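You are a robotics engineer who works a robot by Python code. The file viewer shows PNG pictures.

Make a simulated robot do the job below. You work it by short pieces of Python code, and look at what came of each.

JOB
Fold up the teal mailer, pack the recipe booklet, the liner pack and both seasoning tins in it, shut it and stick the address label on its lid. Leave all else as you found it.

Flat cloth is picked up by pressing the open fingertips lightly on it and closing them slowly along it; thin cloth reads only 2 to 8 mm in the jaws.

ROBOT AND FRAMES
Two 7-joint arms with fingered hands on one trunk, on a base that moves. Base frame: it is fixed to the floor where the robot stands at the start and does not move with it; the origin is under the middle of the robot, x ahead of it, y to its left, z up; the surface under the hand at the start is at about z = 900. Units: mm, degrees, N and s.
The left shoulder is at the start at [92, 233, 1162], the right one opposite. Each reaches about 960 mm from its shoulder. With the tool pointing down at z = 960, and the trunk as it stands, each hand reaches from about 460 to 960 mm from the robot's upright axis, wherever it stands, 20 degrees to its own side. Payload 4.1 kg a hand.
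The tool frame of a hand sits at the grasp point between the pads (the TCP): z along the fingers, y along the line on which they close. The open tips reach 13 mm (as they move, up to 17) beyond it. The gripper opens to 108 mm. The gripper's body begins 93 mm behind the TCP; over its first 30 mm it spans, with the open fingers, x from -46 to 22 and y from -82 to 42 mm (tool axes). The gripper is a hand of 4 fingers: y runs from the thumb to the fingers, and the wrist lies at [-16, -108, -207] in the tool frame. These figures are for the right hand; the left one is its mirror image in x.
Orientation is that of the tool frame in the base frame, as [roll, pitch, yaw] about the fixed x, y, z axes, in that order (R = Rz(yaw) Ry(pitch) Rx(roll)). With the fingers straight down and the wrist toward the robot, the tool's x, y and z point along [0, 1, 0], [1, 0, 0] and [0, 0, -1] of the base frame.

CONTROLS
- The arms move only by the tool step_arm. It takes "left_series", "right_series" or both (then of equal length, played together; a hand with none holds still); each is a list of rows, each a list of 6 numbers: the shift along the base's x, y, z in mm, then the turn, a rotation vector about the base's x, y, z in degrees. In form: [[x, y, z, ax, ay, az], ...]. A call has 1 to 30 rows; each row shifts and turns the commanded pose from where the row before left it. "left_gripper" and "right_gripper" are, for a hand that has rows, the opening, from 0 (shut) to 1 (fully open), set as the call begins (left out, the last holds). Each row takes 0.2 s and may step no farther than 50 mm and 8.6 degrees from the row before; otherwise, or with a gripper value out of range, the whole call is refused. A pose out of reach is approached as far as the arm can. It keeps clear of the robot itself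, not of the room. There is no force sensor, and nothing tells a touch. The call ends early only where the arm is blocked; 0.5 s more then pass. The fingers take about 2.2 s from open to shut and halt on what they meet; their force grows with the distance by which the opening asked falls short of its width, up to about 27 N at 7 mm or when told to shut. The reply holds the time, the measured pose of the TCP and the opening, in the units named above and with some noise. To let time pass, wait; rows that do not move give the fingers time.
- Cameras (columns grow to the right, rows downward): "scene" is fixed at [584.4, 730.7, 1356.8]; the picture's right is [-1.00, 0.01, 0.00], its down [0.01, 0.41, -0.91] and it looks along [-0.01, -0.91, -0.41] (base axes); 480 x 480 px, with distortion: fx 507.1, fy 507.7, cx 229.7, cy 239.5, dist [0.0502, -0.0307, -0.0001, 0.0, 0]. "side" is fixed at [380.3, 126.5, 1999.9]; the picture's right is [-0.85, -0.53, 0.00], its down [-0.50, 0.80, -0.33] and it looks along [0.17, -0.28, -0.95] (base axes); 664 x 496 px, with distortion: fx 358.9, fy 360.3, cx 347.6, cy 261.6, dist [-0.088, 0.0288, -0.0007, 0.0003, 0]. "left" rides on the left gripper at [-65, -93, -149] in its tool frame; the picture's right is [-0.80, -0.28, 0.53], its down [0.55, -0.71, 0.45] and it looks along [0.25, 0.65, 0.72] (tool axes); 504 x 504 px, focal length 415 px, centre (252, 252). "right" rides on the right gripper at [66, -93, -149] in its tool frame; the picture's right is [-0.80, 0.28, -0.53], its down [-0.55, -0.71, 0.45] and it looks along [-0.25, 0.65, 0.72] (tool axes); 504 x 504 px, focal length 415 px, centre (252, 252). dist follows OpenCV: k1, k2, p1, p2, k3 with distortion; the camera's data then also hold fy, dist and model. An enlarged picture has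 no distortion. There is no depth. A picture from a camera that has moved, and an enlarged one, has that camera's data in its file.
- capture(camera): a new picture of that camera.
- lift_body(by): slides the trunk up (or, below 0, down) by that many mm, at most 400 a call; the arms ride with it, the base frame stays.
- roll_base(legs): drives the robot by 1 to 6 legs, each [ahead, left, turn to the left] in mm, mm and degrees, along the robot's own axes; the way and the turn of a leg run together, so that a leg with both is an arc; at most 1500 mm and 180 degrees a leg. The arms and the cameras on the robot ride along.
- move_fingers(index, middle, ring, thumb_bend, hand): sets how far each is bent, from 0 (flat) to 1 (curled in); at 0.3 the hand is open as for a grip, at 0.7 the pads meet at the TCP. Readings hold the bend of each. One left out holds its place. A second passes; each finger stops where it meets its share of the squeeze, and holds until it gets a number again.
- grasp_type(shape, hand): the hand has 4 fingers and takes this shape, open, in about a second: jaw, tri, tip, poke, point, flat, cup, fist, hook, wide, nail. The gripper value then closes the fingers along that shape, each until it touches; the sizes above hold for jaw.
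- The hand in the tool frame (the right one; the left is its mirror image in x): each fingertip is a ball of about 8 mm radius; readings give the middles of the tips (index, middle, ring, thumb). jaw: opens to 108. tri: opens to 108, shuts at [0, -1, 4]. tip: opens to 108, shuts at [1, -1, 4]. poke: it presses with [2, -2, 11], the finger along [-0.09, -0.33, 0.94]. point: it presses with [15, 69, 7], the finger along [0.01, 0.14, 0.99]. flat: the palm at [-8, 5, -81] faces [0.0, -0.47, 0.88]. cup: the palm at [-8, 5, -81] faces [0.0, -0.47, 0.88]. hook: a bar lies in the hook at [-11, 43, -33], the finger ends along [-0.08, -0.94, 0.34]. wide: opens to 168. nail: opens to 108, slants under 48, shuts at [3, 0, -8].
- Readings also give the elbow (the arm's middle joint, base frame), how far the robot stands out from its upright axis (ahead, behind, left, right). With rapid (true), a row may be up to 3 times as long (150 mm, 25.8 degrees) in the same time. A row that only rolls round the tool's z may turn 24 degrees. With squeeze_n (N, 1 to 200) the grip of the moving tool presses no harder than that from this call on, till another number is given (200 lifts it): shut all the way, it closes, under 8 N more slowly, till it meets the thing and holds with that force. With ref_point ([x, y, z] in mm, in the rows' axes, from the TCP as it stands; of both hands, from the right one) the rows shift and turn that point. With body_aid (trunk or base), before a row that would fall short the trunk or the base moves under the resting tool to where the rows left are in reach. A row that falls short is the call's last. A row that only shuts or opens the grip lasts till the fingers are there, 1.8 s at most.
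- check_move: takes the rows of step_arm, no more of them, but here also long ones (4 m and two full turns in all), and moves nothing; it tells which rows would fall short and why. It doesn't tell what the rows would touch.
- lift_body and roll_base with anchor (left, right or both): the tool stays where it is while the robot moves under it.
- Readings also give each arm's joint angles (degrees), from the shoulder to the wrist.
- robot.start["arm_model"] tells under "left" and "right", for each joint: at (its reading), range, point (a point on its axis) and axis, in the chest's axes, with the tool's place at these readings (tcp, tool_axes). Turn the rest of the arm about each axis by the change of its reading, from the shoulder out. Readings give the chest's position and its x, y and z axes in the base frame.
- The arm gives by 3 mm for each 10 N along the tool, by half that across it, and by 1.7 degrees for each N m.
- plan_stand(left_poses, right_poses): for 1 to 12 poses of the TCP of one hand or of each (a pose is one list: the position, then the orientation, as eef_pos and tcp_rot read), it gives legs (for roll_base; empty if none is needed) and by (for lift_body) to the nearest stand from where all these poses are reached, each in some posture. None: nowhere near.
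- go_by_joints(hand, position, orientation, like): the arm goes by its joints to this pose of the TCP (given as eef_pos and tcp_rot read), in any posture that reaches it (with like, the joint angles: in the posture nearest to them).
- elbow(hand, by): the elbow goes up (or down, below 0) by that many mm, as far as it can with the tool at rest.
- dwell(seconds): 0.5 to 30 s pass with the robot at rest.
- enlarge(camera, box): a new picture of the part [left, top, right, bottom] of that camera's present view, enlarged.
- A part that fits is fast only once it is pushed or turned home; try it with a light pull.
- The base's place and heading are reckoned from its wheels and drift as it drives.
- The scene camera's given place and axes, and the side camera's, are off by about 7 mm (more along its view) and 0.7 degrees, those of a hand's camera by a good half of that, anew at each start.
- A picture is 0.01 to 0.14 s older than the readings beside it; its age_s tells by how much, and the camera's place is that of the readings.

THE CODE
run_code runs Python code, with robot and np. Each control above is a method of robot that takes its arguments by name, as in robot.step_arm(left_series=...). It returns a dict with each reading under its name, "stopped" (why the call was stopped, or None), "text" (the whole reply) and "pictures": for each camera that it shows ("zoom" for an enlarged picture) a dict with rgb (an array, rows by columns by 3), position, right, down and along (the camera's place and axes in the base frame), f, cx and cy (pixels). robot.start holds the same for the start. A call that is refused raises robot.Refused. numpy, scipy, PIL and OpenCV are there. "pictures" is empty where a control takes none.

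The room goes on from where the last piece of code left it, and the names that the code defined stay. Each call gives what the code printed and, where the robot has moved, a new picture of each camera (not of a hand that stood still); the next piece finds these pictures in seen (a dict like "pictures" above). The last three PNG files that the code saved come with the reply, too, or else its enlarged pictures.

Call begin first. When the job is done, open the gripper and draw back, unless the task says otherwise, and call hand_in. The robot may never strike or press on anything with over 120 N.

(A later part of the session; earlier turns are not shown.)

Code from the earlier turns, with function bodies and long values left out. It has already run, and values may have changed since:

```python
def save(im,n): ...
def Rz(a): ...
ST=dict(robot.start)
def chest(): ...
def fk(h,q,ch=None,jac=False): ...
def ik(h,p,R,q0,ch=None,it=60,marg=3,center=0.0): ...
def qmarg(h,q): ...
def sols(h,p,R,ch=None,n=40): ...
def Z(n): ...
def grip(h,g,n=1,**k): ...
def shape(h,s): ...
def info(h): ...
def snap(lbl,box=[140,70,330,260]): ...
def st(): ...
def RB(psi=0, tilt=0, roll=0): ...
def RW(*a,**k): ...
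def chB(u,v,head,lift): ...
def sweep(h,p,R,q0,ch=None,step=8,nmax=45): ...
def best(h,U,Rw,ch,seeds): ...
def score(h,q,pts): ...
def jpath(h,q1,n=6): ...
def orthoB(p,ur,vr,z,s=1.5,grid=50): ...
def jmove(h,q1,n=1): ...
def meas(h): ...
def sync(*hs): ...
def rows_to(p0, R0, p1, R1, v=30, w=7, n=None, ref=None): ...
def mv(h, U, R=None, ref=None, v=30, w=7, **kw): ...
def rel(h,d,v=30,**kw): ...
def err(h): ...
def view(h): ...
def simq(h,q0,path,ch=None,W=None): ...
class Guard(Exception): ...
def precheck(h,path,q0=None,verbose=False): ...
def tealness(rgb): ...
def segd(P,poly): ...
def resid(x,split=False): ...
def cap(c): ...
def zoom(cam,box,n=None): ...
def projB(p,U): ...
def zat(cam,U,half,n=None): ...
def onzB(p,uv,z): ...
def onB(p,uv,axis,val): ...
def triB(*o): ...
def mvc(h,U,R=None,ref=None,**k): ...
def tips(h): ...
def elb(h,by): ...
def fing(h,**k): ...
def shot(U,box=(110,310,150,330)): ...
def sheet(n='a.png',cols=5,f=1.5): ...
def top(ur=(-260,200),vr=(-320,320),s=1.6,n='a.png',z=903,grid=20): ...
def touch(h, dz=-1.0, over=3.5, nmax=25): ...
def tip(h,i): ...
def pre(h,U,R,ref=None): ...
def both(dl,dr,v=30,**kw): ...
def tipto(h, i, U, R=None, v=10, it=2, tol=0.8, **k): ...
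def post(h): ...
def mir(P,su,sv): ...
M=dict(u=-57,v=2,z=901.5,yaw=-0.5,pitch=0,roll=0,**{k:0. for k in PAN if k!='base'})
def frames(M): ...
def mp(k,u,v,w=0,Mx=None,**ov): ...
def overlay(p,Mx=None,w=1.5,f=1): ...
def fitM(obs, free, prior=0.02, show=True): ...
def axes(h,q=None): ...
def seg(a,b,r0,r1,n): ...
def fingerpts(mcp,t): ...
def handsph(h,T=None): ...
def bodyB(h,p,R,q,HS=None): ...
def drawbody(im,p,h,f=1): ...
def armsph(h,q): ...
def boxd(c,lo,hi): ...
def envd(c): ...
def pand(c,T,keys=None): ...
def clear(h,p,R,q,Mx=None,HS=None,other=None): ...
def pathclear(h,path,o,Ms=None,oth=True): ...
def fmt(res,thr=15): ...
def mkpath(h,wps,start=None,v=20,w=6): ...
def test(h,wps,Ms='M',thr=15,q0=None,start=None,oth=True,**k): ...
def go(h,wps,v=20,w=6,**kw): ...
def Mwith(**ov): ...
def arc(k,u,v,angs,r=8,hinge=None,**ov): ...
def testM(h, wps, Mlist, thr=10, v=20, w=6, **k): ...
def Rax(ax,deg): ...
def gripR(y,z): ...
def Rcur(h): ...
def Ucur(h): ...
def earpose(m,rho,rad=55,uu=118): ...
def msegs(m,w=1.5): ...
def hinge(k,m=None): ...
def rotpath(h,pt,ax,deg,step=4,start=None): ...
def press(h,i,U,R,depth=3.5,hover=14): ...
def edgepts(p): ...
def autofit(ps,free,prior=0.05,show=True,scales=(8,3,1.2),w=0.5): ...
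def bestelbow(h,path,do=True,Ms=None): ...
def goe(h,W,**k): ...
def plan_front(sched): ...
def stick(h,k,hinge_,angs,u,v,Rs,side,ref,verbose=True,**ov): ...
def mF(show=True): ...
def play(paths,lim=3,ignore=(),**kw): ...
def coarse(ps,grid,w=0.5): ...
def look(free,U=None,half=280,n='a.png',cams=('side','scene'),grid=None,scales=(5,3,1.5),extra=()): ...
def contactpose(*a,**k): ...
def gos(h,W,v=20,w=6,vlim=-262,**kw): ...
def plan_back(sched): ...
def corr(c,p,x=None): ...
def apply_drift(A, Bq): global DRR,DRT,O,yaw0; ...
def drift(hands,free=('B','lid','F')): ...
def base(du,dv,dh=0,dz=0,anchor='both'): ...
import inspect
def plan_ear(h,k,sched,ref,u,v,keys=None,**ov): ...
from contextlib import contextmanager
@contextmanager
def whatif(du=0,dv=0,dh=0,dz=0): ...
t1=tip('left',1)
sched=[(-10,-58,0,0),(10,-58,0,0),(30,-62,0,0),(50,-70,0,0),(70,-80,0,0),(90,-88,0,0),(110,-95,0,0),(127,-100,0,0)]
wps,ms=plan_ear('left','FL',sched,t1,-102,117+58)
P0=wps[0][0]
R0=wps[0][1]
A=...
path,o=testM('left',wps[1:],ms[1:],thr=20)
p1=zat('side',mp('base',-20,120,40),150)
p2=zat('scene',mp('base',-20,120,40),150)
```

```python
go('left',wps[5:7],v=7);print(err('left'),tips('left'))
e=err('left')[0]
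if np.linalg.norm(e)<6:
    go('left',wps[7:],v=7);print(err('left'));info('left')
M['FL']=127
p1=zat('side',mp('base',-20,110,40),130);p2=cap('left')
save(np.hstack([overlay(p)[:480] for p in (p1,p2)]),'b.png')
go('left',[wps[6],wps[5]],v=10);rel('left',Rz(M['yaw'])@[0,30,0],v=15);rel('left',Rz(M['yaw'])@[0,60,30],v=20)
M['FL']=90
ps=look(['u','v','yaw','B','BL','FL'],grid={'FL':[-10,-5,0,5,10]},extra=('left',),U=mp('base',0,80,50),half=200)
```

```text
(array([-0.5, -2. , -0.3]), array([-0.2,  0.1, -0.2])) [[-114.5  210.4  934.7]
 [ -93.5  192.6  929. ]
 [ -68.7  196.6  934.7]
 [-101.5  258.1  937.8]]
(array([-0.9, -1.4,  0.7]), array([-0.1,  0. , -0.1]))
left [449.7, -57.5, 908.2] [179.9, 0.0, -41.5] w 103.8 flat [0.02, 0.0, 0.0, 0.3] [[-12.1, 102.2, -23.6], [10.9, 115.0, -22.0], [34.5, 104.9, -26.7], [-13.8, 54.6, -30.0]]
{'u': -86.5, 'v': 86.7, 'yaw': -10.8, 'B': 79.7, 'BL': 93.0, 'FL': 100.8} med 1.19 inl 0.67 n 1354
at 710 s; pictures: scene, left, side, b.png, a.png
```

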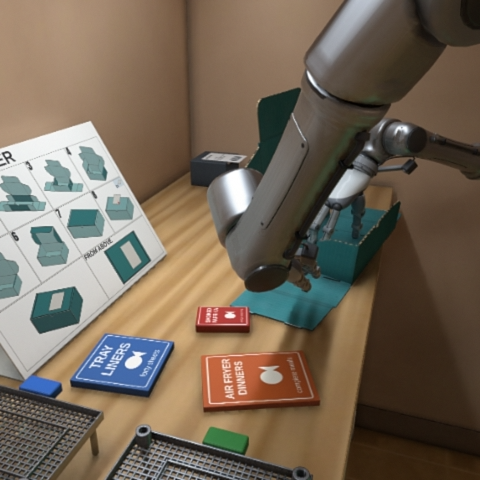

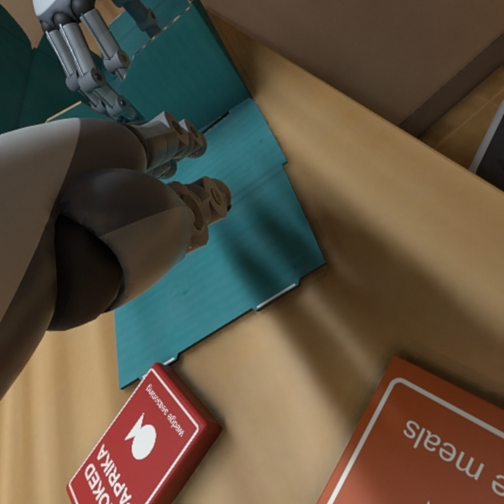

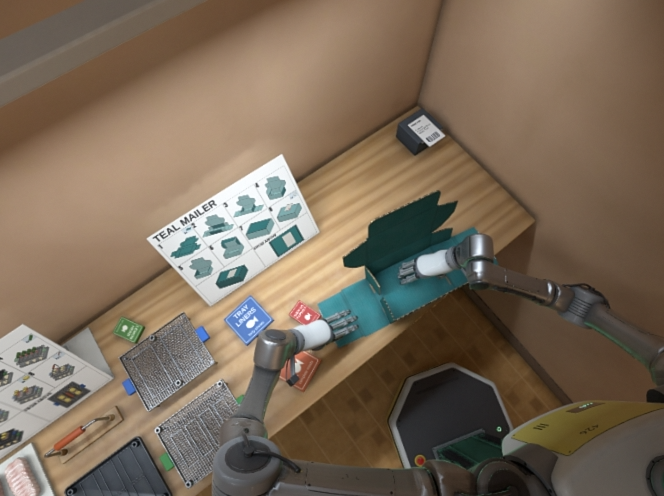

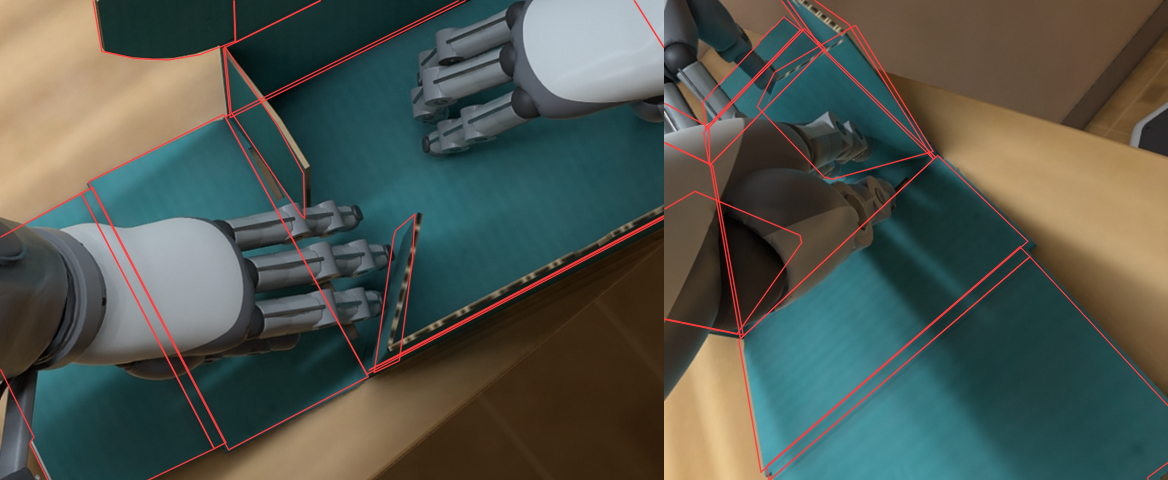

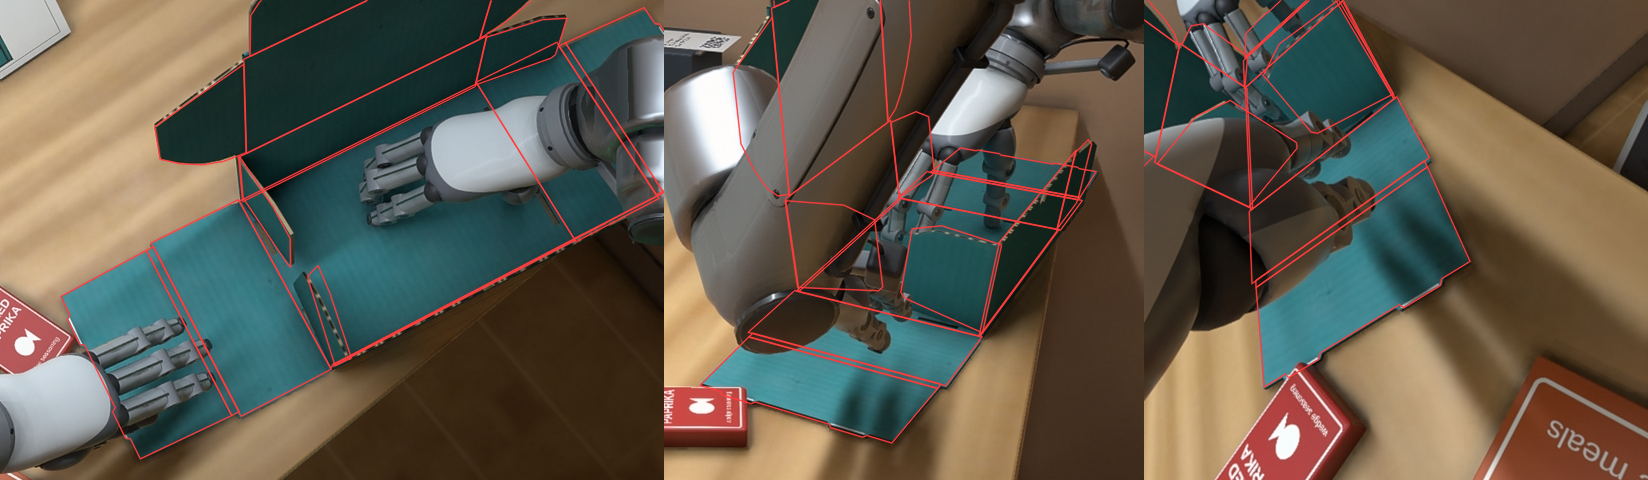

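```python
M.update(FL=91,F=87.5)
autofit(ps,['F','FL'],scales=(2,1.5))
# right hand flat tips (mirror of the left)
TF=np.array([[11.4,103.4,-26.1],[-11.7,114.6,-20.8],[-35.5,105.1,-26.0],[13.8,54.6,-30.0]])
@contextmanager
def fakehand(h,T):
    k=ST[h+'_fingertips'];ST[h+'_fingertips']=np.array(T).tolist()
    try: yield
    finally: ST[h+'_fingertips']=k
r1=TF[1]
y=M['yaw']
with fakehand('right',TF):
    for ta in (0,-15):
        sched=[(-6,95,ta,0),(10,95,ta,0),(30,95,ta,0),(50,95,ta,0),(70,95,ta,0),(90,88,ta,0),(110,80,ta,0),(127,72,ta,0)]
        wps,ms=plan_ear('right','BR',sched,r1,102,-117-60);ms[0]=Mwith()
        P0=wps[0][0];R0=wps[0][1]
        A=[(mp('base',-6,-40,200),RB(66+y),None),(mp('base',-10,-215,130),RB(70+y,ta),r1),(mp('base',60,-225,70),RB(88+y,ta),r1),(P0+Rz(y)@[0,-40,20],R0,r1)]
        path,o=testM('right',A+wps,[Mwith()]*4+ms,thr=30,oth=False)
        for i,(q,e,b) in enumerate(o):
            if i%4==0: print(i,np.round(q),round(e,1),np.round(b[3]),np.round(b[5]))
```

```text
{'F': 85.3, 'FL': 92.4} med 1.14 inl 0.67 n 1354
-6 [   3.8 -106.6  915.3] idx-BR -35
10 [ -19.9 -110.4  919.4] idx-BR -29
30 [ -49.3 -102.6  924.9] idx-BR -20
50 [-72.8 -81.3 929.9] mid-BR -9
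70 [-82.4 -62.7 932.2] mid-BR -9
90 [-85.2 -41.8 933.4] mid-BR -9
110 [-80.7 -21.2 933.3] mid-BR -9
127 [-71.6  -5.8 932.2] mid-BR -9
right marg 25 err 0.2 vmin -368 elbclr 123 q [ 27.9  24.8 -31.5 101.8  59.1 -78.6 -34.3] elb [-505.3 -271.4 1055.3]
   n 54 elbow-wallR:-19@24 wrist-wallR:-6@36 upper-wallR:-2@24 mid-BR:-0@51 idx-BR:0@41 ring-BR:2@53 mid-table:8@39 mid-R1:12@42 ring-B:13@0 ring-table:13@39 idx-table:13@39 idx-R1:14@40 idx-R2:16@41 thumb-table:16@39 thumb-R3:18@41 ring-lid:19@2 idx-R3:19@41 palm-wallR:20@36 mid-base:22@53 ring-R1:22@44 mid-R2:24@42 ring-base:27@53 idx-base:27@53 mid-R3:27@42 fore-wallR:28@27 ring-R2:29@43 mid-B:29@0 thumb-R2:30@46
0 [ 35.  14. -46.  99.  45. -73. -12.] 0.0 [-443. -204. 1058.] [-150.  -45. 1133.]
4 [ 40.  15. -43. 106.  48. -81.  -6.] 0.0 [-418. -215. 1082.] [-149.  -47. 1211.]
8 [ 46.  16. -38. 111.  53. -89.  -1.] 0.0 [-388. -221. 1113.] [-149.  -49. 1289.]
12 [ 43.  21. -34. 116.  58. -90.  -5.] 0.0 [-415. -258. 1109.] [-168. -103. 1290.]
16 [ 36.  29. -29. 119.  63. -89. -12.] 0.0 [-467. -300. 1099.] [-194. -174. 1266.]
20 [ 30.  36. -24. 119.  69. -87. -21.] 0.0 [-520. -335. 1098.] [-221. -245. 1242.]
24 [ 25.  42. -18. 116.  75. -86. -32.] 0.0 [-568. -361. 1104.] [-247. -316. 1218.]
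28 [ 33.  38. -22.  97.  80. -87. -50.] 0.0 [-510. -350. 1120.] [-172. -346. 1183.]
32 [ 44.  32. -27.  73.  82. -89. -70.] 0.0 [-437. -323. 1146.] [ -96. -365. 1150.]
36 [ 63.  20. -32.  27.  83. -87. -97.] 0.2 [-325. -241. 1222.] [ -22. -368. 1122.]
40 [ 56.  20. -31.  41.  81. -85. -88.] 0.0 [-351. -249. 1181.] [ -26. -331. 1104.]
44 [ 44.  27. -30.  70.  80. -87. -74.] 0.0 [-422. -292. 1130.] [ -79. -314. 1114.]
48 [ 37.  28. -30.  85.  76. -86. -62.] 0.0 [-458. -295. 1102.] [-115. -273. 1119.]
52 [ 29.  26. -31.  99.  63. -80. -39.] 0.0 [-499. -279. 1064.] [-165. -218. 1119.]
-6 [   6.3 -106.8  914.8] idx-BR -38
10 [ -18.7 -110.8  919.2] idx-BR -30
30 [ -47.6 -104.1  924.6] idx-BR -22
50 [-72.2 -82.4 929.7] idx-BR -10
70 [-82.4 -62.7 932.2] mid-BR -9
90 [-85.2 -41.8 933.4] mid-BR -9
110 [-80.7 -21.2 933.3] mid-BR -9
127 [-71.6  -5.8 932.2] mid-BR -9
right marg 17 err 0.2 vmin -367 elbclr 122 q [ 36.4  25.1 -38.9 102.7  54.4 -89.9 -23.1] elb [-457.9 -275.9 1086.7]
   n 54 elbow-wallR:-25@24 upper-wallR:-8@24 mid-BR:-0@51 idx-BR:0@41 ring-BR:1@53 mid-table:7@39 mid-R1:12@42 ring-B:13@0 ring-table:15@39 idx-table:15@39 idx-R1:17@41 idx-R2:19@41 ring-lid:19@2 mid-base:22@53 idx-R3:22@41 mid-R2:23@42 ring-R1:24@44 mid-R3:29@42 ring-base:29@53 mid-B:29@0 idx-base:30@53
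0 [ 35.  14. -46.  99.  45. -73. -12.] 0.0 [-443. -204. 1058.] [-150.  -45. 1133.]
4 [ 40.  15. -43. 106.  48. -81.  -6.] 0.0 [-418. -215. 1082.] [-149.  -47. 1211.]
8 [ 46.  16. -38. 111.  53. -89.  -1.] 0.0 [-388. -221. 1113.] [-149.  -49. 1289.]
12 [ 45.  21. -35. 115.  59. -93.  -3.] 0.0 [-404. -257. 1119.] [-163.  -95. 1302.]
16 [ 41.  28. -31. 118.  63. -95.  -8.] 0.0 [-440. -300. 1120.] [-182. -154. 1292.]
20 [ 37.  35. -28. 119.  67. -97. -14.] 0.0 [-479. -337. 1125.] [-200. -211. 1281.]
24 [ 34.  42. -25. 118.  70. -98. -21.] 0.0 [-519. -367. 1135.] [-218. -268. 1269.]
28 [ 40.  39. -30. 101.  72. -95. -40.] 0.0 [-479. -354. 1146.] [-153. -294. 1235.]
32 [ 47.  34. -34.  81.  73. -92. -58.] 0.0 [-426. -327. 1164.] [ -84. -310. 1202.]
36 [ 58.  25. -38.  53.  73. -88. -77.] 0.1 [-354. -271. 1199.] [ -14. -313. 1172.]
40 [ 55.  23. -39.  58.  71. -86. -72.] 0.0 [-361. -263. 1179.] [ -19. -275. 1154.]
44 [ 47.  29. -38.  79.  70. -90. -61.] 0.0 [-413. -299. 1146.] [ -72. -260. 1165.]
48 [ 42.  29. -38.  92.  67. -91. -50.] 0.0 [-436. -300. 1124.] [-106. -218. 1170.]
52 [ 37.  26. -39. 101.  57. -90. -28.] 0.0 [-456. -283. 1093.] [-142. -167. 1170.]
at 710 s; pictures: none, as the robot has not moved
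```

```python
import io,contextlib,itertools,time
def quiet(f,*a,**k):
    with contextlib.redirect_stdout(io.StringIO()): return f(*a,**k)
def evalp(h,wps,start=None,q0=None,v=40,w=12):
    path=mkpath(h,wps,start,v,w);m,E,vmin,ze,o=precheck(h,path,q0)
    res=pathclear(h,path[::2],o[::2],None,False)
    env=min([d for (k,e),(d,_) in res.items() if k in('wrist','fore','elbow','upper','palm','cam')]+[40])
    return m,E,env,o
def earsR(ta):
    sched=[(-6,92,ta,0),(10,92,ta,0),(30,92,ta,0),(50,92,ta,0),(70,90,ta,0),(90,85,ta,0),(110,78,ta,0),(127,70,ta,0)]
    w1,m1=quiet(plan_ear,'right','BR',sched,r1,102,-117-60);m1[0]=Mwith()
    P0=w1[0][0];R0=w1[0][1]
    A1=[(mp('base',10,-60,150),RB(80+y,ta),r1),(mp('base',30,-185,110),R0,r1),(np.r_[P0[:2],1010]+Rz(y)@[5,-10,0],R0,r1)]
    sched=[(-10,50,ta,0),(10,50,ta,0),(30,55,ta,0),(50,62,ta,0),(70,72,ta,0),(90,84,ta,0),(110,92,ta,0),(127,98,ta,0)]
    w2,m2=quiet(plan_ear,'right','FR',sched,r1,-102,-117-58);m2[0]=Mwith(BR=92)
    for m in m2: m['BR']=92
    A2=[(mp('base',0,-150,40),RB(80+y,ta),r1),(mp('base',-20,-170,110),RB(70+y,ta),r1),(np.r_[w2[0][0][:2],1010],w2[0][1],r1)]
    return A1,w1,m1,A2,w2,m2
t0=time.time();out=[]
with fakehand('right',TF):
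    for ta in(-15,-28):
        A1,w1,m1,A2,w2,m2=earsR(ta)
        for du,dv,dh,dz in [(0,0,0,60),(0,80,0,60),(0,80,-15,60),(0,140,-15,60),(-40,80,-15,60),(0,140,-25,60),(0,80,-15,0),(0,140,-15,0),(30,160,-30,30)]:
            with contextlib.redirect_stdout(io.StringIO()), whatif(du,dv,dh,dz):
                m,E,env,o=evalp('right',A1+w1+A2+w2)
            print(ta,(du,dv,dh,dz),'marg %.0f err %.0f env %.0f'%(m,E,env),'elbmin %.0f'%min(b[3,1] for q,e,b in o),'q4min %.0f'%min(q[3] for q,e,b in o),'q6min %.0f'%min(q[5] for q,e,b in o))
print(time.time()-t0)
```

```text
-15 (0, 0, 0, 60) marg 4 err 0 env -10 elbmin -352 q4min 43 q6min -93
-15 (0, 80, 0, 60) marg 7 err 11 env -20 elbmin -362 q4min 21 q6min -90
-15 (0, 80, -15, 60) marg 16 err 105 env 4 elbmin -340 q4min 27 q6min -89
-15 (0, 140, -15, 60) marg 13 err 210 env 40 elbmin -187 q4min 15 q6min -89
-15 (-40, 80, -15, 60) marg 19 err 117 env 8 elbmin -339 q4min 21 q6min -87
-15 (0, 140, -25, 60) marg 1 err 172 env 40 elbmin -237 q4min 3 q6min -88
-15 (0, 80, -15, 0) marg 12 err 36 env -11 elbmin -356 q4min 21 q6min -95
-15 (0, 140, -15, 0) marg 12 err 418 env 24 elbmin -301 q4min 28 q6min -94
-15 (30, 160, -30, 30) marg 15 err 166 env 40 elbmin -249 q4min 17 q6min -91
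-28 (0, 0, 0, 60) marg 5 err 0 env 7 elbmin -335 q4min 51 q6min -110
-28 (0, 80, 0, 60) marg 9 err 0 env 40 elbmin -301 q4min 38 q6min -102
-28 (0, 80, -15, 60) marg 17 err 118 env 0 elbmin -347 q4min 23 q6min -98
-28 (0, 140, -15, 60) marg 15 err 91 env 40 elbmin -299 q4min 27 q6min -96
-28 (-40, 80, -15, 60) marg 1 err 377 env 40 elbmin -196 q4min 7 q6min -95
-28 (0, 140, -25, 60) marg 1 err 228 env 40 elbmin -135 q4min 4 q6min -94
-28 (0, 80, -15, 0) marg 7 err 248 env 40 elbmin -241 q4min 11 q6min -103
-28 (0, 140, -15, 0) marg 3 err 228 env 40 elbmin -192 q4min 7 q6min -102
-28 (30, 160, -30, 30) marg 16 err 93 env 40 elbmin -257 q4min 24 q6min -96
4.532768726348877
at 710 s; pictures: none, as the robot has not moved
```

```python
with fakehand('right',TF):
    for ta in(-20,-26):
        A1,w1,m1,A2,w2,m2=earsR(ta)
        for du,dv,dh,dz in [(30,80,0,60),(30,110,0,50),(0,80,10,60),(0,110,10,60),(20,130,10,40),(0,130,15,50),(-20,110,15,60)]:
            with contextlib.redirect_stdout(io.StringIO()), whatif(du,dv,dh,dz):
                m,E,env,o=evalp('right',A1+w1+A2+w2)
                mL,EL,envL,oL=evalp('left',[(mp('base',-6,60,150),RB(y-66),None),(mp('base',-6,33,10),RB(y-66),None)])
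            print(ta,(du,dv,dh,dz),'marg %.0f err %.0f env %.0f'%(m,E,env),'elbmin %.0f'%min(b[3,1] for q,e,b in o),'q4 %.0f..%.0f'%(min(q[3] for q,e,b in o),max(q[3] for q,e,b in o)),'q6min %.0f'%min(q[5] for q,e,b in o),'q2min %.0f'%min(q[1] for q,e,b in o),'| L %.0f %.0f'%(mL,EL))
```

```text
-20 (30, 80, 0, 60) marg 3 err 0 env 29 elbmin -314 q4 49..141 q6min -94 q2min 24 | L 21 0
-20 (30, 110, 0, 50) marg 5 err 0 env 40 elbmin -297 q4 44..139 q6min -94 q2min 26 | L 20 0
-20 (0, 80, 10, 60) marg 2 err 0 env 14 elbmin -328 q4 54..142 q6min -92 q2min 32 | L 19 0
-20 (0, 110, 10, 60) marg 5 err 0 env 33 elbmin -309 q4 48..139 q6min -91 q2min 34 | L 19 0
-20 (20, 130, 10, 40) marg 2 err 0 env 40 elbmin -301 q4 57..142 q6min -92 q2min 38 | L 19 0
-20 (0, 130, 15, 50) marg 4 err 0 env 38 elbmin -304 q4 54..140 q6min -89 q2min 41 | L 19 0
-20 (-20, 110, 15, 60) marg 5 err 0 env 28 elbmin -314 q4 47..139 q6min -90 q2min 38 | L 19 0
-26 (30, 80, 0, 60) marg 4 err 0 env 32 elbmin -310 q4 54..140 q6min -100 q2min 24 | L 21 0
-26 (30, 110, 0, 50) marg 5 err 0 env 40 elbmin -295 q4 51..139 q6min -100 q2min 27 | L 20 0
-26 (0, 80, 10, 60) marg 2 err 0 env 17 elbmin -325 q4 59..142 q6min -98 q2min 32 | L 19 0
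-26 (0, 110, 10, 60) marg 5 err 0 env 34 elbmin -308 q4 54..139 q6min -97 q2min 34 | L 19 0
-26 (20, 130, 10, 40) marg 2 err 0 env 40 elbmin -302 q4 62..142 q6min -98 q2min 38 | L 19 0
-26 (0, 130, 15, 50) marg 3 err 0 env 38 elbmin -304 q4 60..141 q6min -95 q2min 41 | L 19 0
-26 (-20, 110, 15, 60) marg 5 err 0 env 29 elbmin -313 q4 53..139 q6min -95 q2min 38 | L 19 0
at 710 s; pictures: none, as the robot has not moved
```

```python
rel('right',[0,0,25],v=10);sync('right')
go('right',[(mp('base',-10,-30,130),RB(66+y),None)],v=25)
rel('left',[0,0,90],v=25)
shape('right','flat');shape('left','jaw');grip('left',1.0)
base(10,110,0,60)
st();info('right');info('left')
```

```text
robot [-637.7  275.9    0. ] -19.308073022191238 1409.5
left B [ -65.9  414.5 1028.2] [179.9, -0.1, -29.7] q [74.6, 80.3, -119.4, 102.4, -23.1, 26.6, 75.3] elbB [-193.1  718.8 1459. ]
right B [-101.    58.1 1032.5] [-179.9, 0.0, 124.3] q [34.3, 24.2, -36.8, 108.2, 54.6, -79.2, -15.9] elbB [-456.7 -167.2 1133.6]
t 722.7 stopped None robot [-85.6, 128.8, -40.1] chest [-83.8, 124.3, 1409.5] out [653.0, 289.0, 651.0, 430.0]
right [338.8, -265.3, 1032.5] [-179.9, 0.0, 124.3] w 103.7 flat [0.0, 0.0, 0.0, 0.3] [[12.2, 104.2, -26.4], [-12.6, 114.0, -20.4], [-35.4, 106.0, -26.7], [14.2, 53.7, -30.5]]
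left [498.1, 55.4, 1028.2] [179.9, -0.1, -29.7] w 108.2 jaw [0.32, 0.3, 0.3, 0.3] [[-8.7, 58.3, 5.6], [9.6, 62.0, 4.3], [26.9, 61.3, -0.2], [7.4, -60.7, 1.9]]
at 723 s; pictures: scene, right, left, side
```

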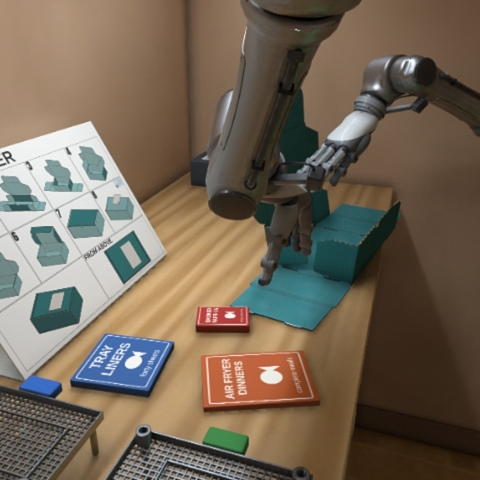

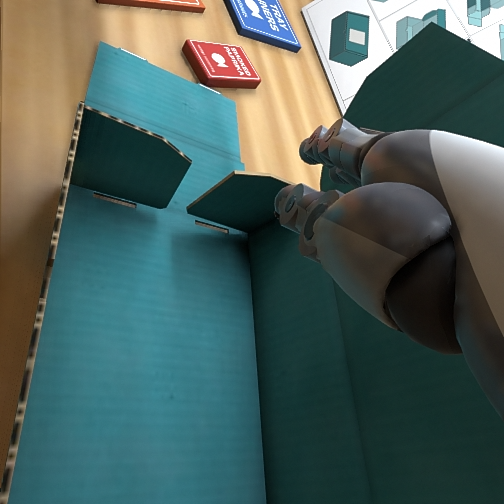

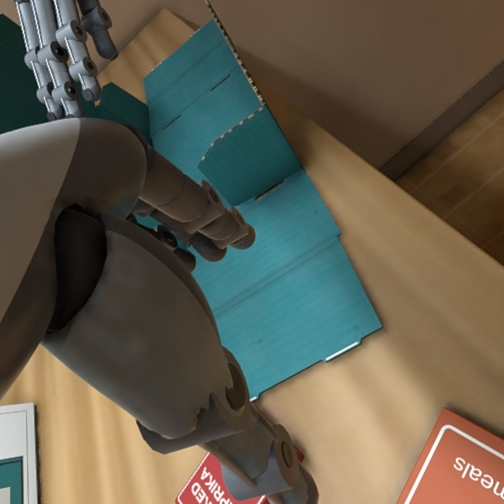

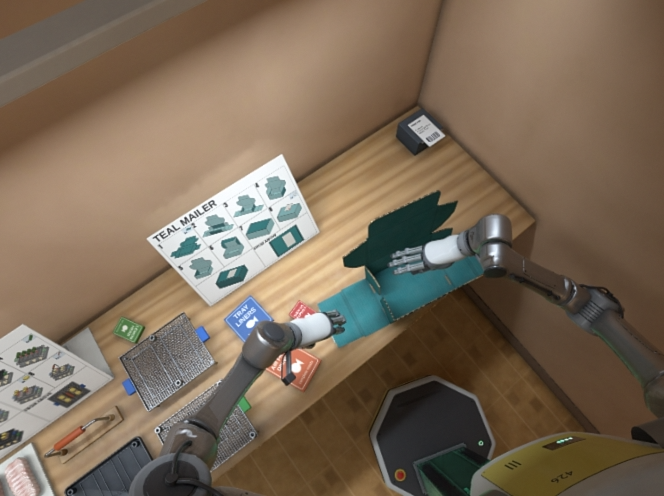

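```python
hp=[cap('left'),cap('right')]
A_,B_=drift(hp,free=('B','lid'))
print(A_,B_)
apply_drift(A_,B_)
hp=[cap('left'),cap('right')]
ps=[zat(c,mp('base',0,40,50),230) for c in('side','scene')]
autofit(ps+hp,['F','FL','BL','BR','FR'],scales=(3,2,1.2))
save(np.hstack([overlay(p)[:480] for p in ps+hp]),'a.png')
```

```text
{'u': -87.1, 'v': 85.5, 'yaw': -10.7, 'B': 78.6, 'lid': 3.8} med 0.72 inl 0.82 n 926
{'u': -84.3, 'v': 88.8, 'yaw': -10.4} med 1.28 inl 0.66 n 628
[-87.0702907546146, 85.47211131223824, -10.732385036726631] [-84.3167897579399, 88.77044148029974, -10.395136873923837]
{'F': 85.8, 'FL': 85.4, 'BL': 96.9, 'BR': 6.9, 'FR': -0.3} med 0.88 inl 0.76 n 1634
at 723 s; pictures: none, as the robot has not moved
```

View a.png

```text
The path a.png is not an absolute path, it should start with `/`. Maybe you meant /a.png?
```

```python
import os
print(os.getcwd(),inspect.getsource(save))
save(np.hstack([overlay(p)[:480] for p in ps+hp]),'c.png')
```

```text
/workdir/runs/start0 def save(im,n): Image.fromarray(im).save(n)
at 723 s; pictures: none, as the robot has not moved
```

View /workdir/runs/start0/c.png

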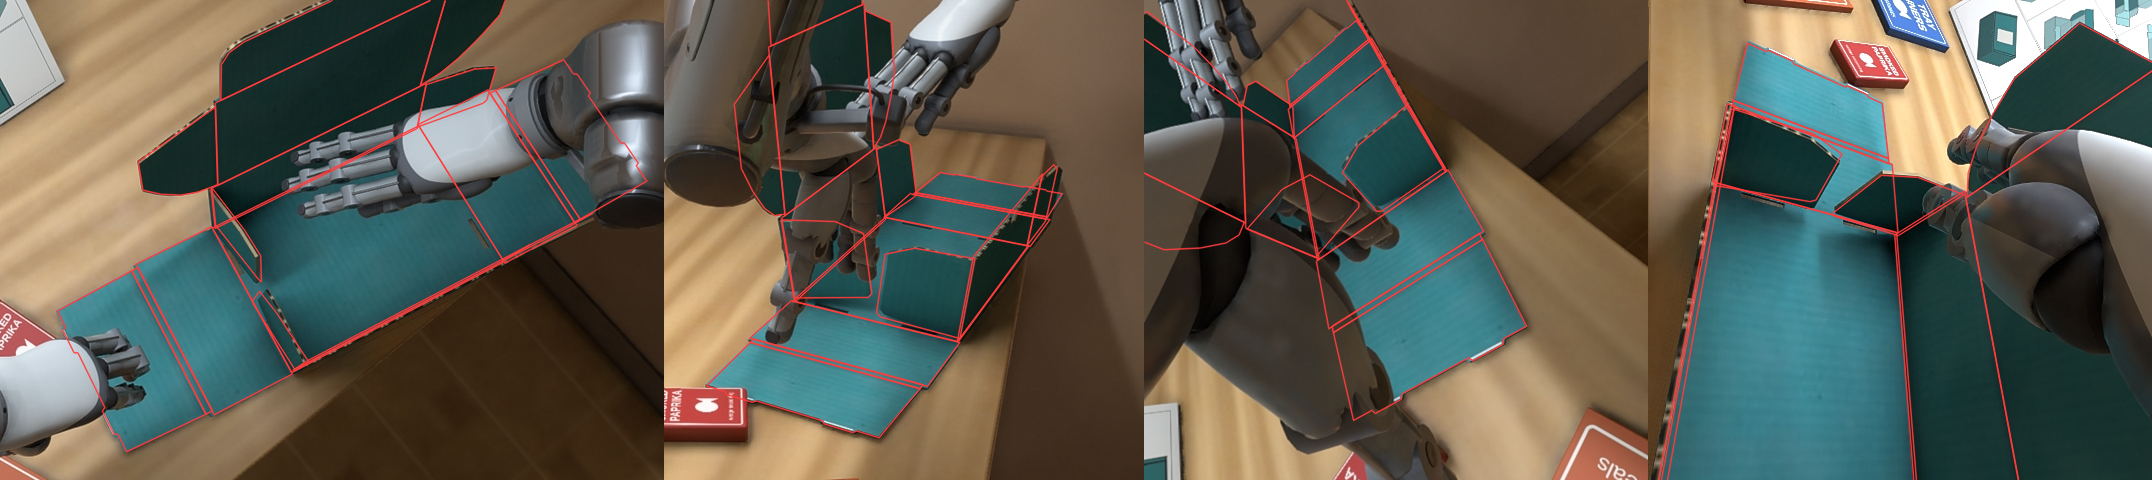

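```python
y=M['yaw'];r1=tip('right',1);sync()
A1,w1,m1,A2,w2,m2=earsR(-24)
testM('right',A1+w1,[Mwith()]*3+m1,thr=20)
gos('right',A1[:2],v=25);st()
H=[(mp('base',-6,150,150),RB(y-66),None),(mp('base',-6,33,130),RB(y-66),None),(mp('base',-6,33,26),RB(y-66),None)]
test('left',H,thr=20)
```

```text
right marg 16 err 0.2 vmin -261 elbclr 177 q [ 36.8  32.2 -41.8  96.   55.2 -88.5 -28.4] elb [-463.6 -209.4 1164.7]
   n 41 mid-BR:-0@34 ring-BR:0@40 idx-BR:0@30 mid-table:5@26 mid-DR:7@19 ring-DR:7@18 idx-DR:11@21 mid-R1:13@30 ring-table:14@26 idx-table:15@26 idx-R1:17@28
left B [ -68.   409.9 1028.8] [-180.0, -0.1, -29.7] q [74.6, 80.3, -119.4, 102.4, -23.0, 26.7, 75.3] elbB [-192.2  716.2 1459. ]
right B [-121.1 -213.6 1041. ] [-156.2, 0.0, 150.9] q [46.1, 42.9, -39.1, 89.5, 72.5, -93.5, -58.3] elbB [-451.1 -265.9 1242.6]
t 726.1 stopped None robot [-85.6, 128.8, -40.1] chest [-83.3, 123.6, 1410.0] out [723.0, 289.0, 650.0, 531.0]
left marg 15 err 0.0 vmin 196 elbclr 372 q [  78.8   37.1 -125.8   92.3  -12.6  -12.2  108.4] elb [ -94.6  467.  1371.6]
   n 21 idx-base:11@20 mid-base:13@20 idx-table:14@20 thumb-base:15@20 mid-table:16@20 ring-base:17@20 thumb-table:18@20
at 726 s; pictures: scene, right, side
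```

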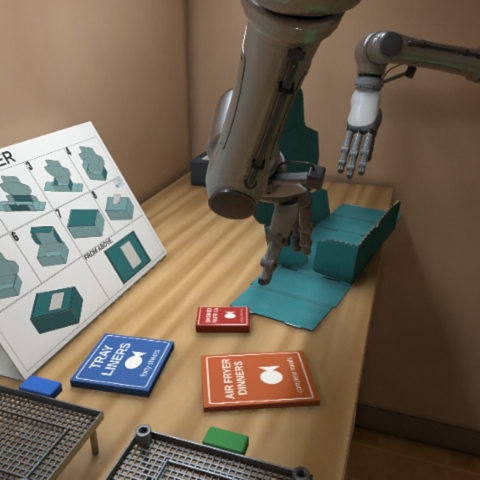

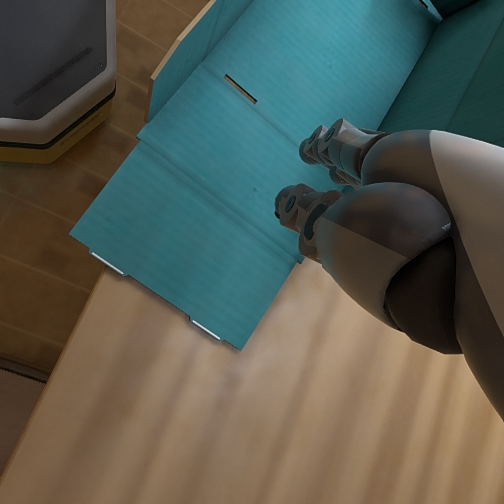

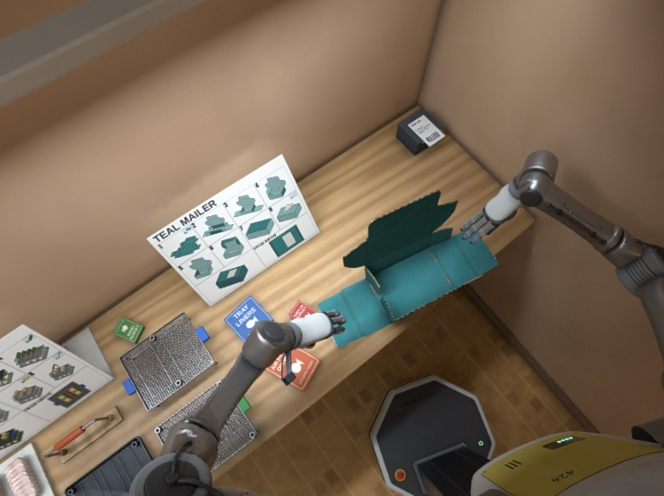

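```python
H=[(mp('base',-6,150,150),RB(y-66),None),(mp('base',-6,38,130),RB(y-66),None),(mp('base',-6,38,26),RB(y-66),None)]
go('left',H,v=25);sync('left');print(tips('left'))
zt=tips('left')[:,2].min();rel('left',[0,0,-(zt-911)-7],v=6);print(tips('left'),err('left'))
testM('right',A1[2:]+w1,[Mwith()]+m1,thr=20)
```

```text
[[-82.   65.5 920.7]
 [-63.3  66.1 922. ]
 [-46.7  70.7 926.5]
 [-93.6 185.  925. ]]
[[-80.7  64.8 909.5]
 [-62.1  65.4 910.9]
 [-45.4  70.  915.5]
 [-92.4 184.3 912.6]] (array([ 1.2, -0.7,  4.9]), array([-0.5, -0.3, -0. ]))
right marg 22 err 0.1 vmin -256 elbclr 191 q [ 37.3  32.6 -42.6  96.1  55.6 -88.  -27.8] elb [-462.7 -213.1 1166.8]
   n 25 mid-BR:-0@18 ring-BR:0@24 idx-BR:0@14 mid-table:6@10 mid-DR:7@3 ring-DR:7@2 idx-DR:11@5 mid-R1:13@13 ring-table:14@10 idx-table:15@10 idx-R1:17@12
at 732 s; pictures: scene, left, side
```

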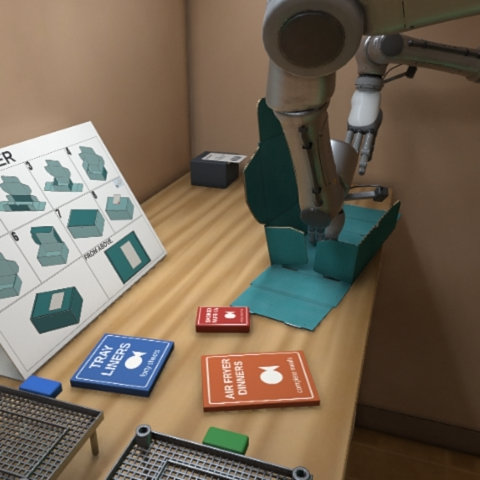

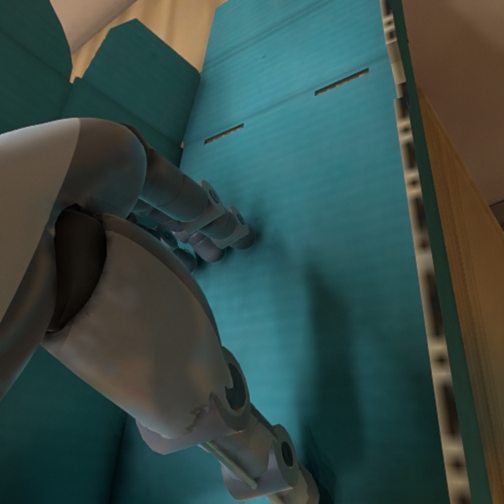

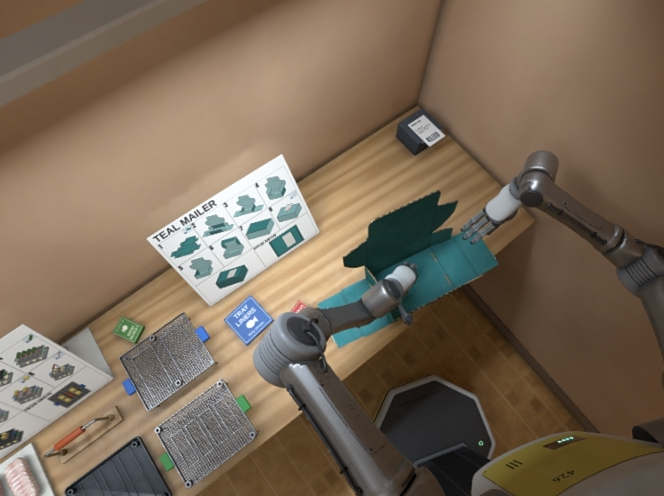

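```python
mv('left',Ucur('left')+[0,0,-1],RB(y-66,1.8),v=5);print(tips('left'),err('left'))
A=[(mp('base',60,-198,105),w1[0][1],r1),(np.r_[w1[0][0][:2],1000]+Rz(y)@[10,-18,0],w1[0][1],r1),(w1[0][0]+[0,0,4],w1[0][1],r1)]
testM('right',A+w1[1:],[Mwith()]*3+m1[1:],thr=20)
gos('right',A,v=18);print(err('right'),tips('right'))
go('right',w1[1:5],v=9);print(err('right'));info('right')
M['BR']=70
p1=zat('side',mp('base',30,-110,40),150);p2=cap('left');p3=cap('right')
save(np.hstack([overlay(p)[:480] for p in (p1,p2,p3)]),'b.png')
```

```text
[[-81.   64.1 909.5]
 [-62.3  64.8 911. ]
 [-45.7  69.7 915.6]
 [-92.5 184.9 909.4]] (array([ 0.8, -1.2,  4.1]), array([-0.2, -0.4,  0.2]))
right marg 22 err 0.1 vmin -259 elbclr 191 q [ 37.3  32.6 -42.7  96.2  55.6 -88.  -27.7] elb [-462.7 -213.3 1166.8]
   n 26 mid-BR:-0@19 ring-BR:0@25 idx-BR:0@15 mid-table:10@11 mid-R1:13@14 idx-R1:17@13 ring-table:18@11 mid-DR:19@4 idx-table:19@11
(array([ 3. , -1.8, -3.5]), array([-0. , -0.1,  0.1])) [[ -11.4 -112.9  922.9]
 [  13.  -110.4  913.9]
 [  35.9 -118.3  922.5]
 [ -20.1 -156.5  947.2]]
(array([-0. , -0.7, -0. ]), array([ 0.2, -0.1,  0.3]))
right [248.2, -474.6, 960.8] [-156.2, 0.1, 149.1] w 0.1 flat [0.0, 0.01, 0.0, 0.3] [[11.1, 102.7, -24.6], [-12.1, 114.3, -20.6], [-35.4, 106.0, -26.7], [14.2, 53.7, -30.5]]
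at 740 s; pictures: scene, right, left, side, b.png
```

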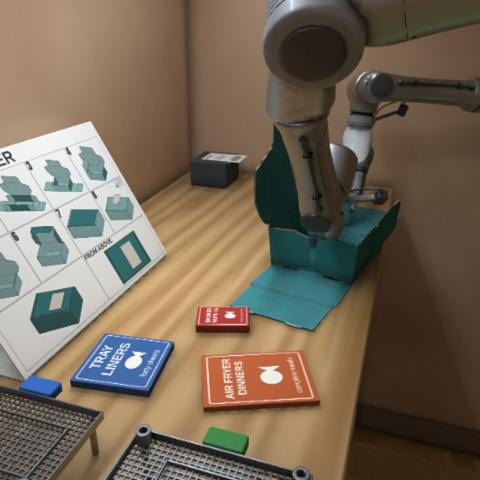

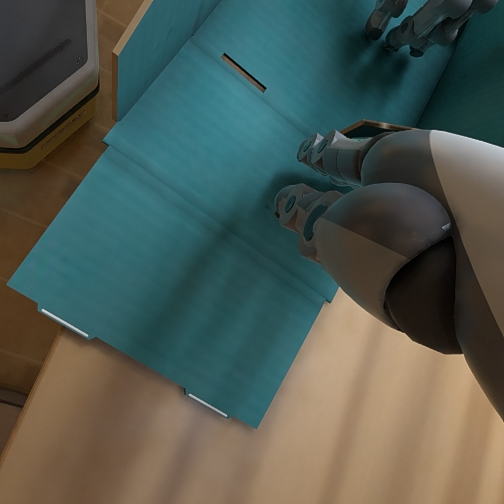

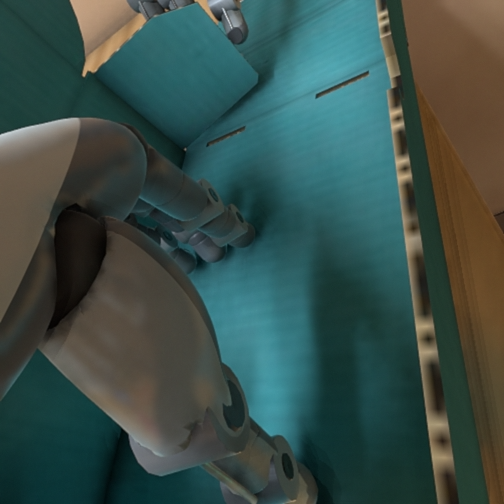

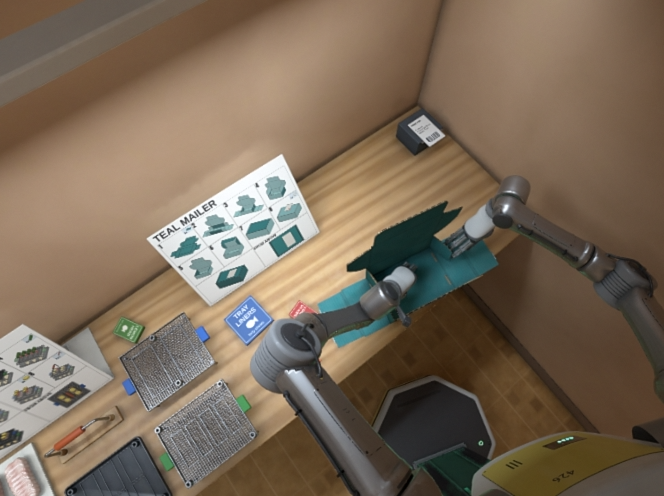

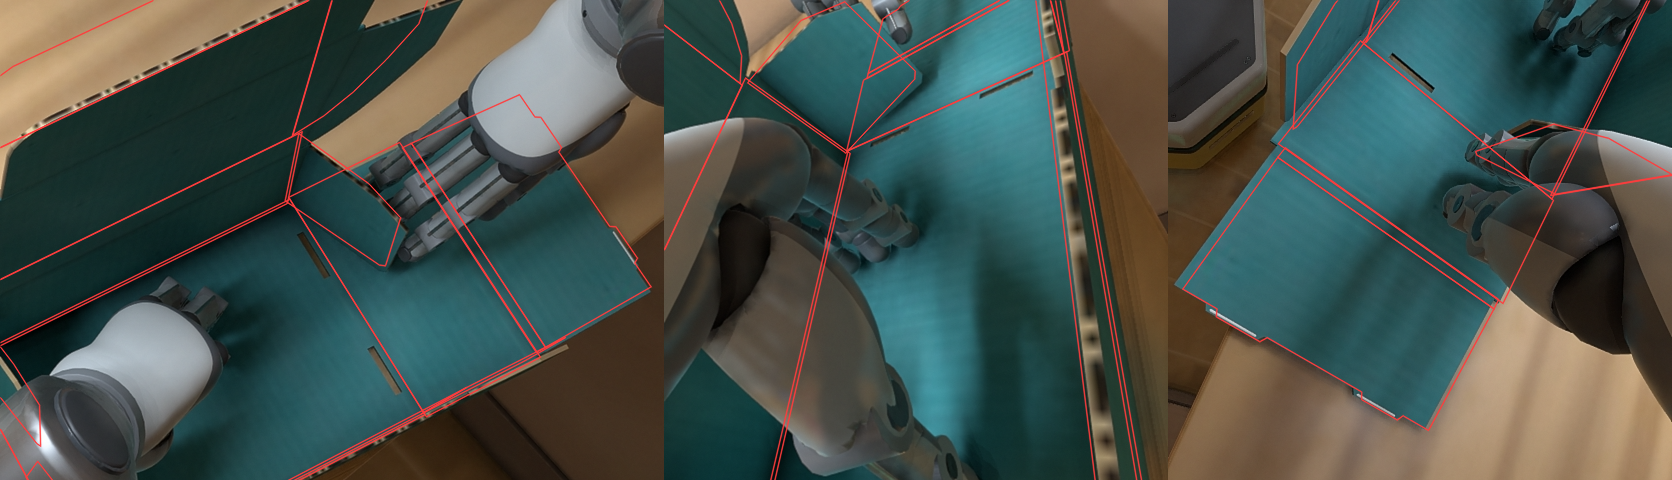

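```python
ps=look(['u','v','yaw','B'],grid={'B':[0,3,6,9]});y=M['yaw']
ta=-24
wps,ms=plan_ear('right','BR',[(90,85,ta,0),(110,78,ta,0),(127,70,ta,0)],r1,102,-117-60)
go('right',wps,v=8);print(err('right'));info('right')
M['BR']=127
p1=zat('side',mp('base',30,-110,40),150);p2=cap('left')
save(np.hstack([overlay(p)[:480] for p in (p1,p2)]),'b.png')
go('right',[wps[1],wps[0]],v=10);rel('right',Rz(y)@[0,-30,5],v=15)
M['BR']=92
ps=look(['u','v','yaw','B','BR'],grid={'BR':[-10,-5,0,5,10],'B':[-6,-3,0]},extra=('left',))
```

```text
{'u': -87.8, 'v': 85.0, 'yaw': -10.8, 'B': 84.9} med 1.03 inl 0.76 n 827
90 [-89.4 -43.4 928.2] mid-BR -9
110 [-84.9 -22.6 928.2] mid-BR -9
127 [-76.8  -8.  927.7] ring-BR -11
(array([-1.1, -0.5,  0.7]), array([ 0.1, -0.1, -0. ]))
right [245.4, -394.3, 956.1] [-156.1, 0.0, 128.7] w 0.1 flat [0.0, 0.0, 0.0, 0.3] [[11.9, 102.0, -23.5], [-11.2, 115.6, -20.7], [-35.1, 105.1, -24.9], [14.2, 53.7, -30.5]]
{'u': -85.8, 'v': 84.2, 'yaw': -10.9, 'B': 87.2, 'BR': 82.3} med 0.76 inl 0.70 n 1077
at 745 s; pictures: scene, right, side, b.png, a.png
```

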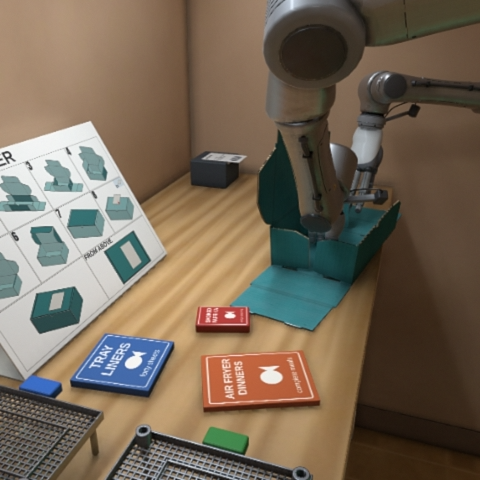

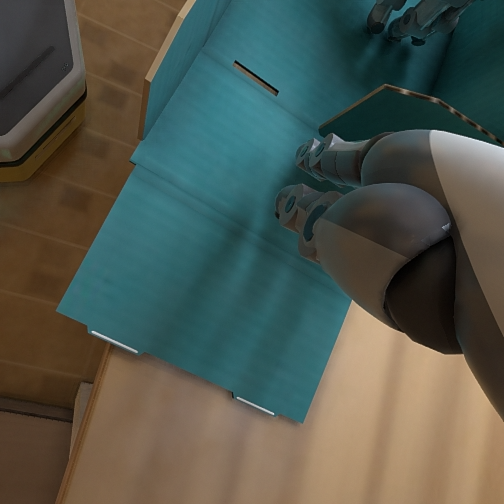

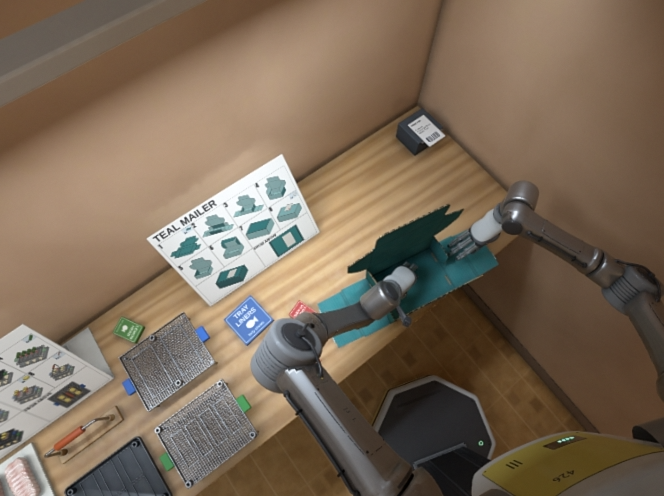

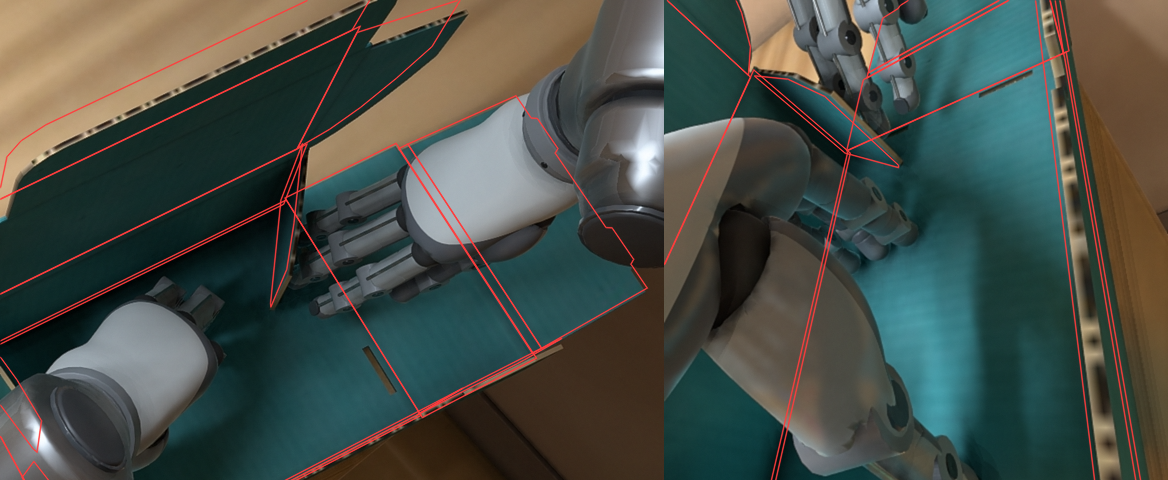

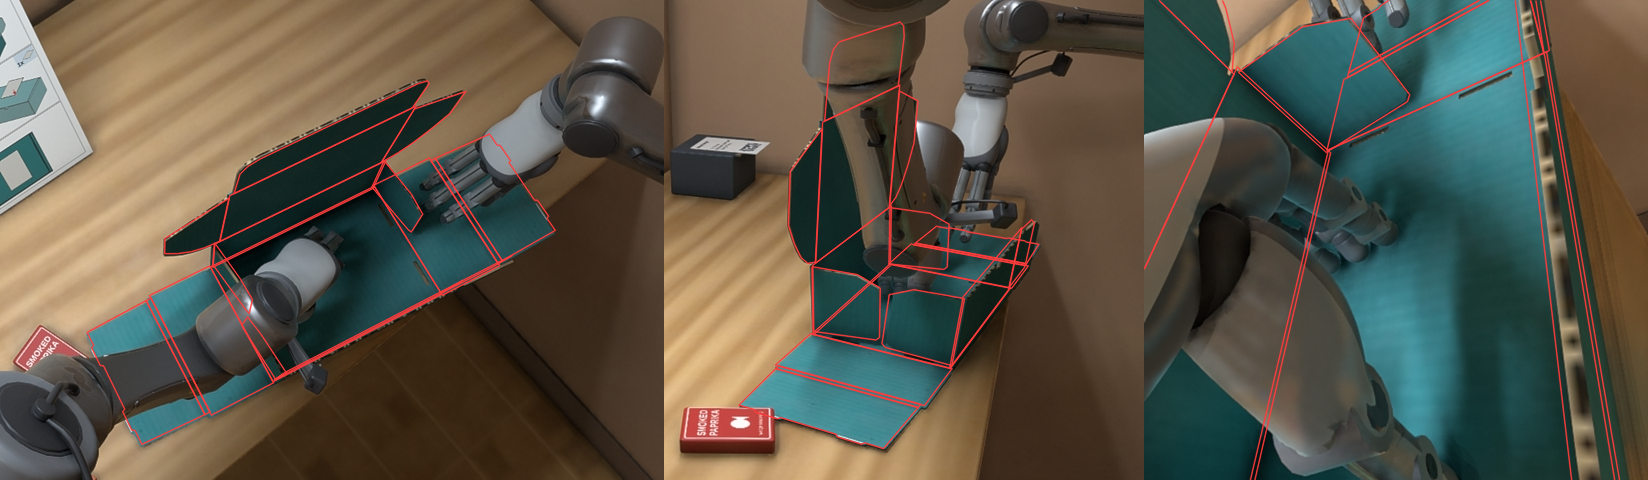

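```python
y=M['yaw']
wps,ms=plan_ear('right','BR',[(90,85,ta,0),(110,78,ta,0),(125,68,ta,0),(137,58,ta,0)],r1,102,-117-60)
testM('right',wps,ms,thr=15)
go('right',wps,v=9);print(err('right'))
go('right',[wps[2],wps[1],wps[0]],v=12);rel('right',Rz(y)@[0,-30,5],v=15)
M['BR']=90
ps=look(['u','v','yaw','B','BR','F'],grid={'BR':[-10,-5,0,5,10],'B':[-6,-3,0]},extra=('left','right'))
```

```text
90 [-88.5 -44.6 925.9] mid-BR -10
110 [-84.2 -23.7 925.9] mid-BR -10
125 [-76.5  -9.8 925.7] mid-BR -10
137 [-67.8  -0.4 925.3] mid-BR -10
right marg 26 err 0.2 vmin -234 elbclr 193 q [ 33.5  29.6 -41.2  99.2  48.5 -89.4 -14.8] elb [-476.5 -196.  1143.2]
   n 8 mid-BR:-0@5 ring-BR:1@7 idx-BR:11@1
(array([-1.3,  0.6, -0.4]), array([ 0.1, -0.2,  0. ]))
{'u': -88.7, 'v': 86.1, 'yaw': -11.2, 'B': 83.8, 'BR': 94.6, 'F': 87.7} med 1.08 inl 0.71 n 1352
at 751 s; pictures: scene, side
```

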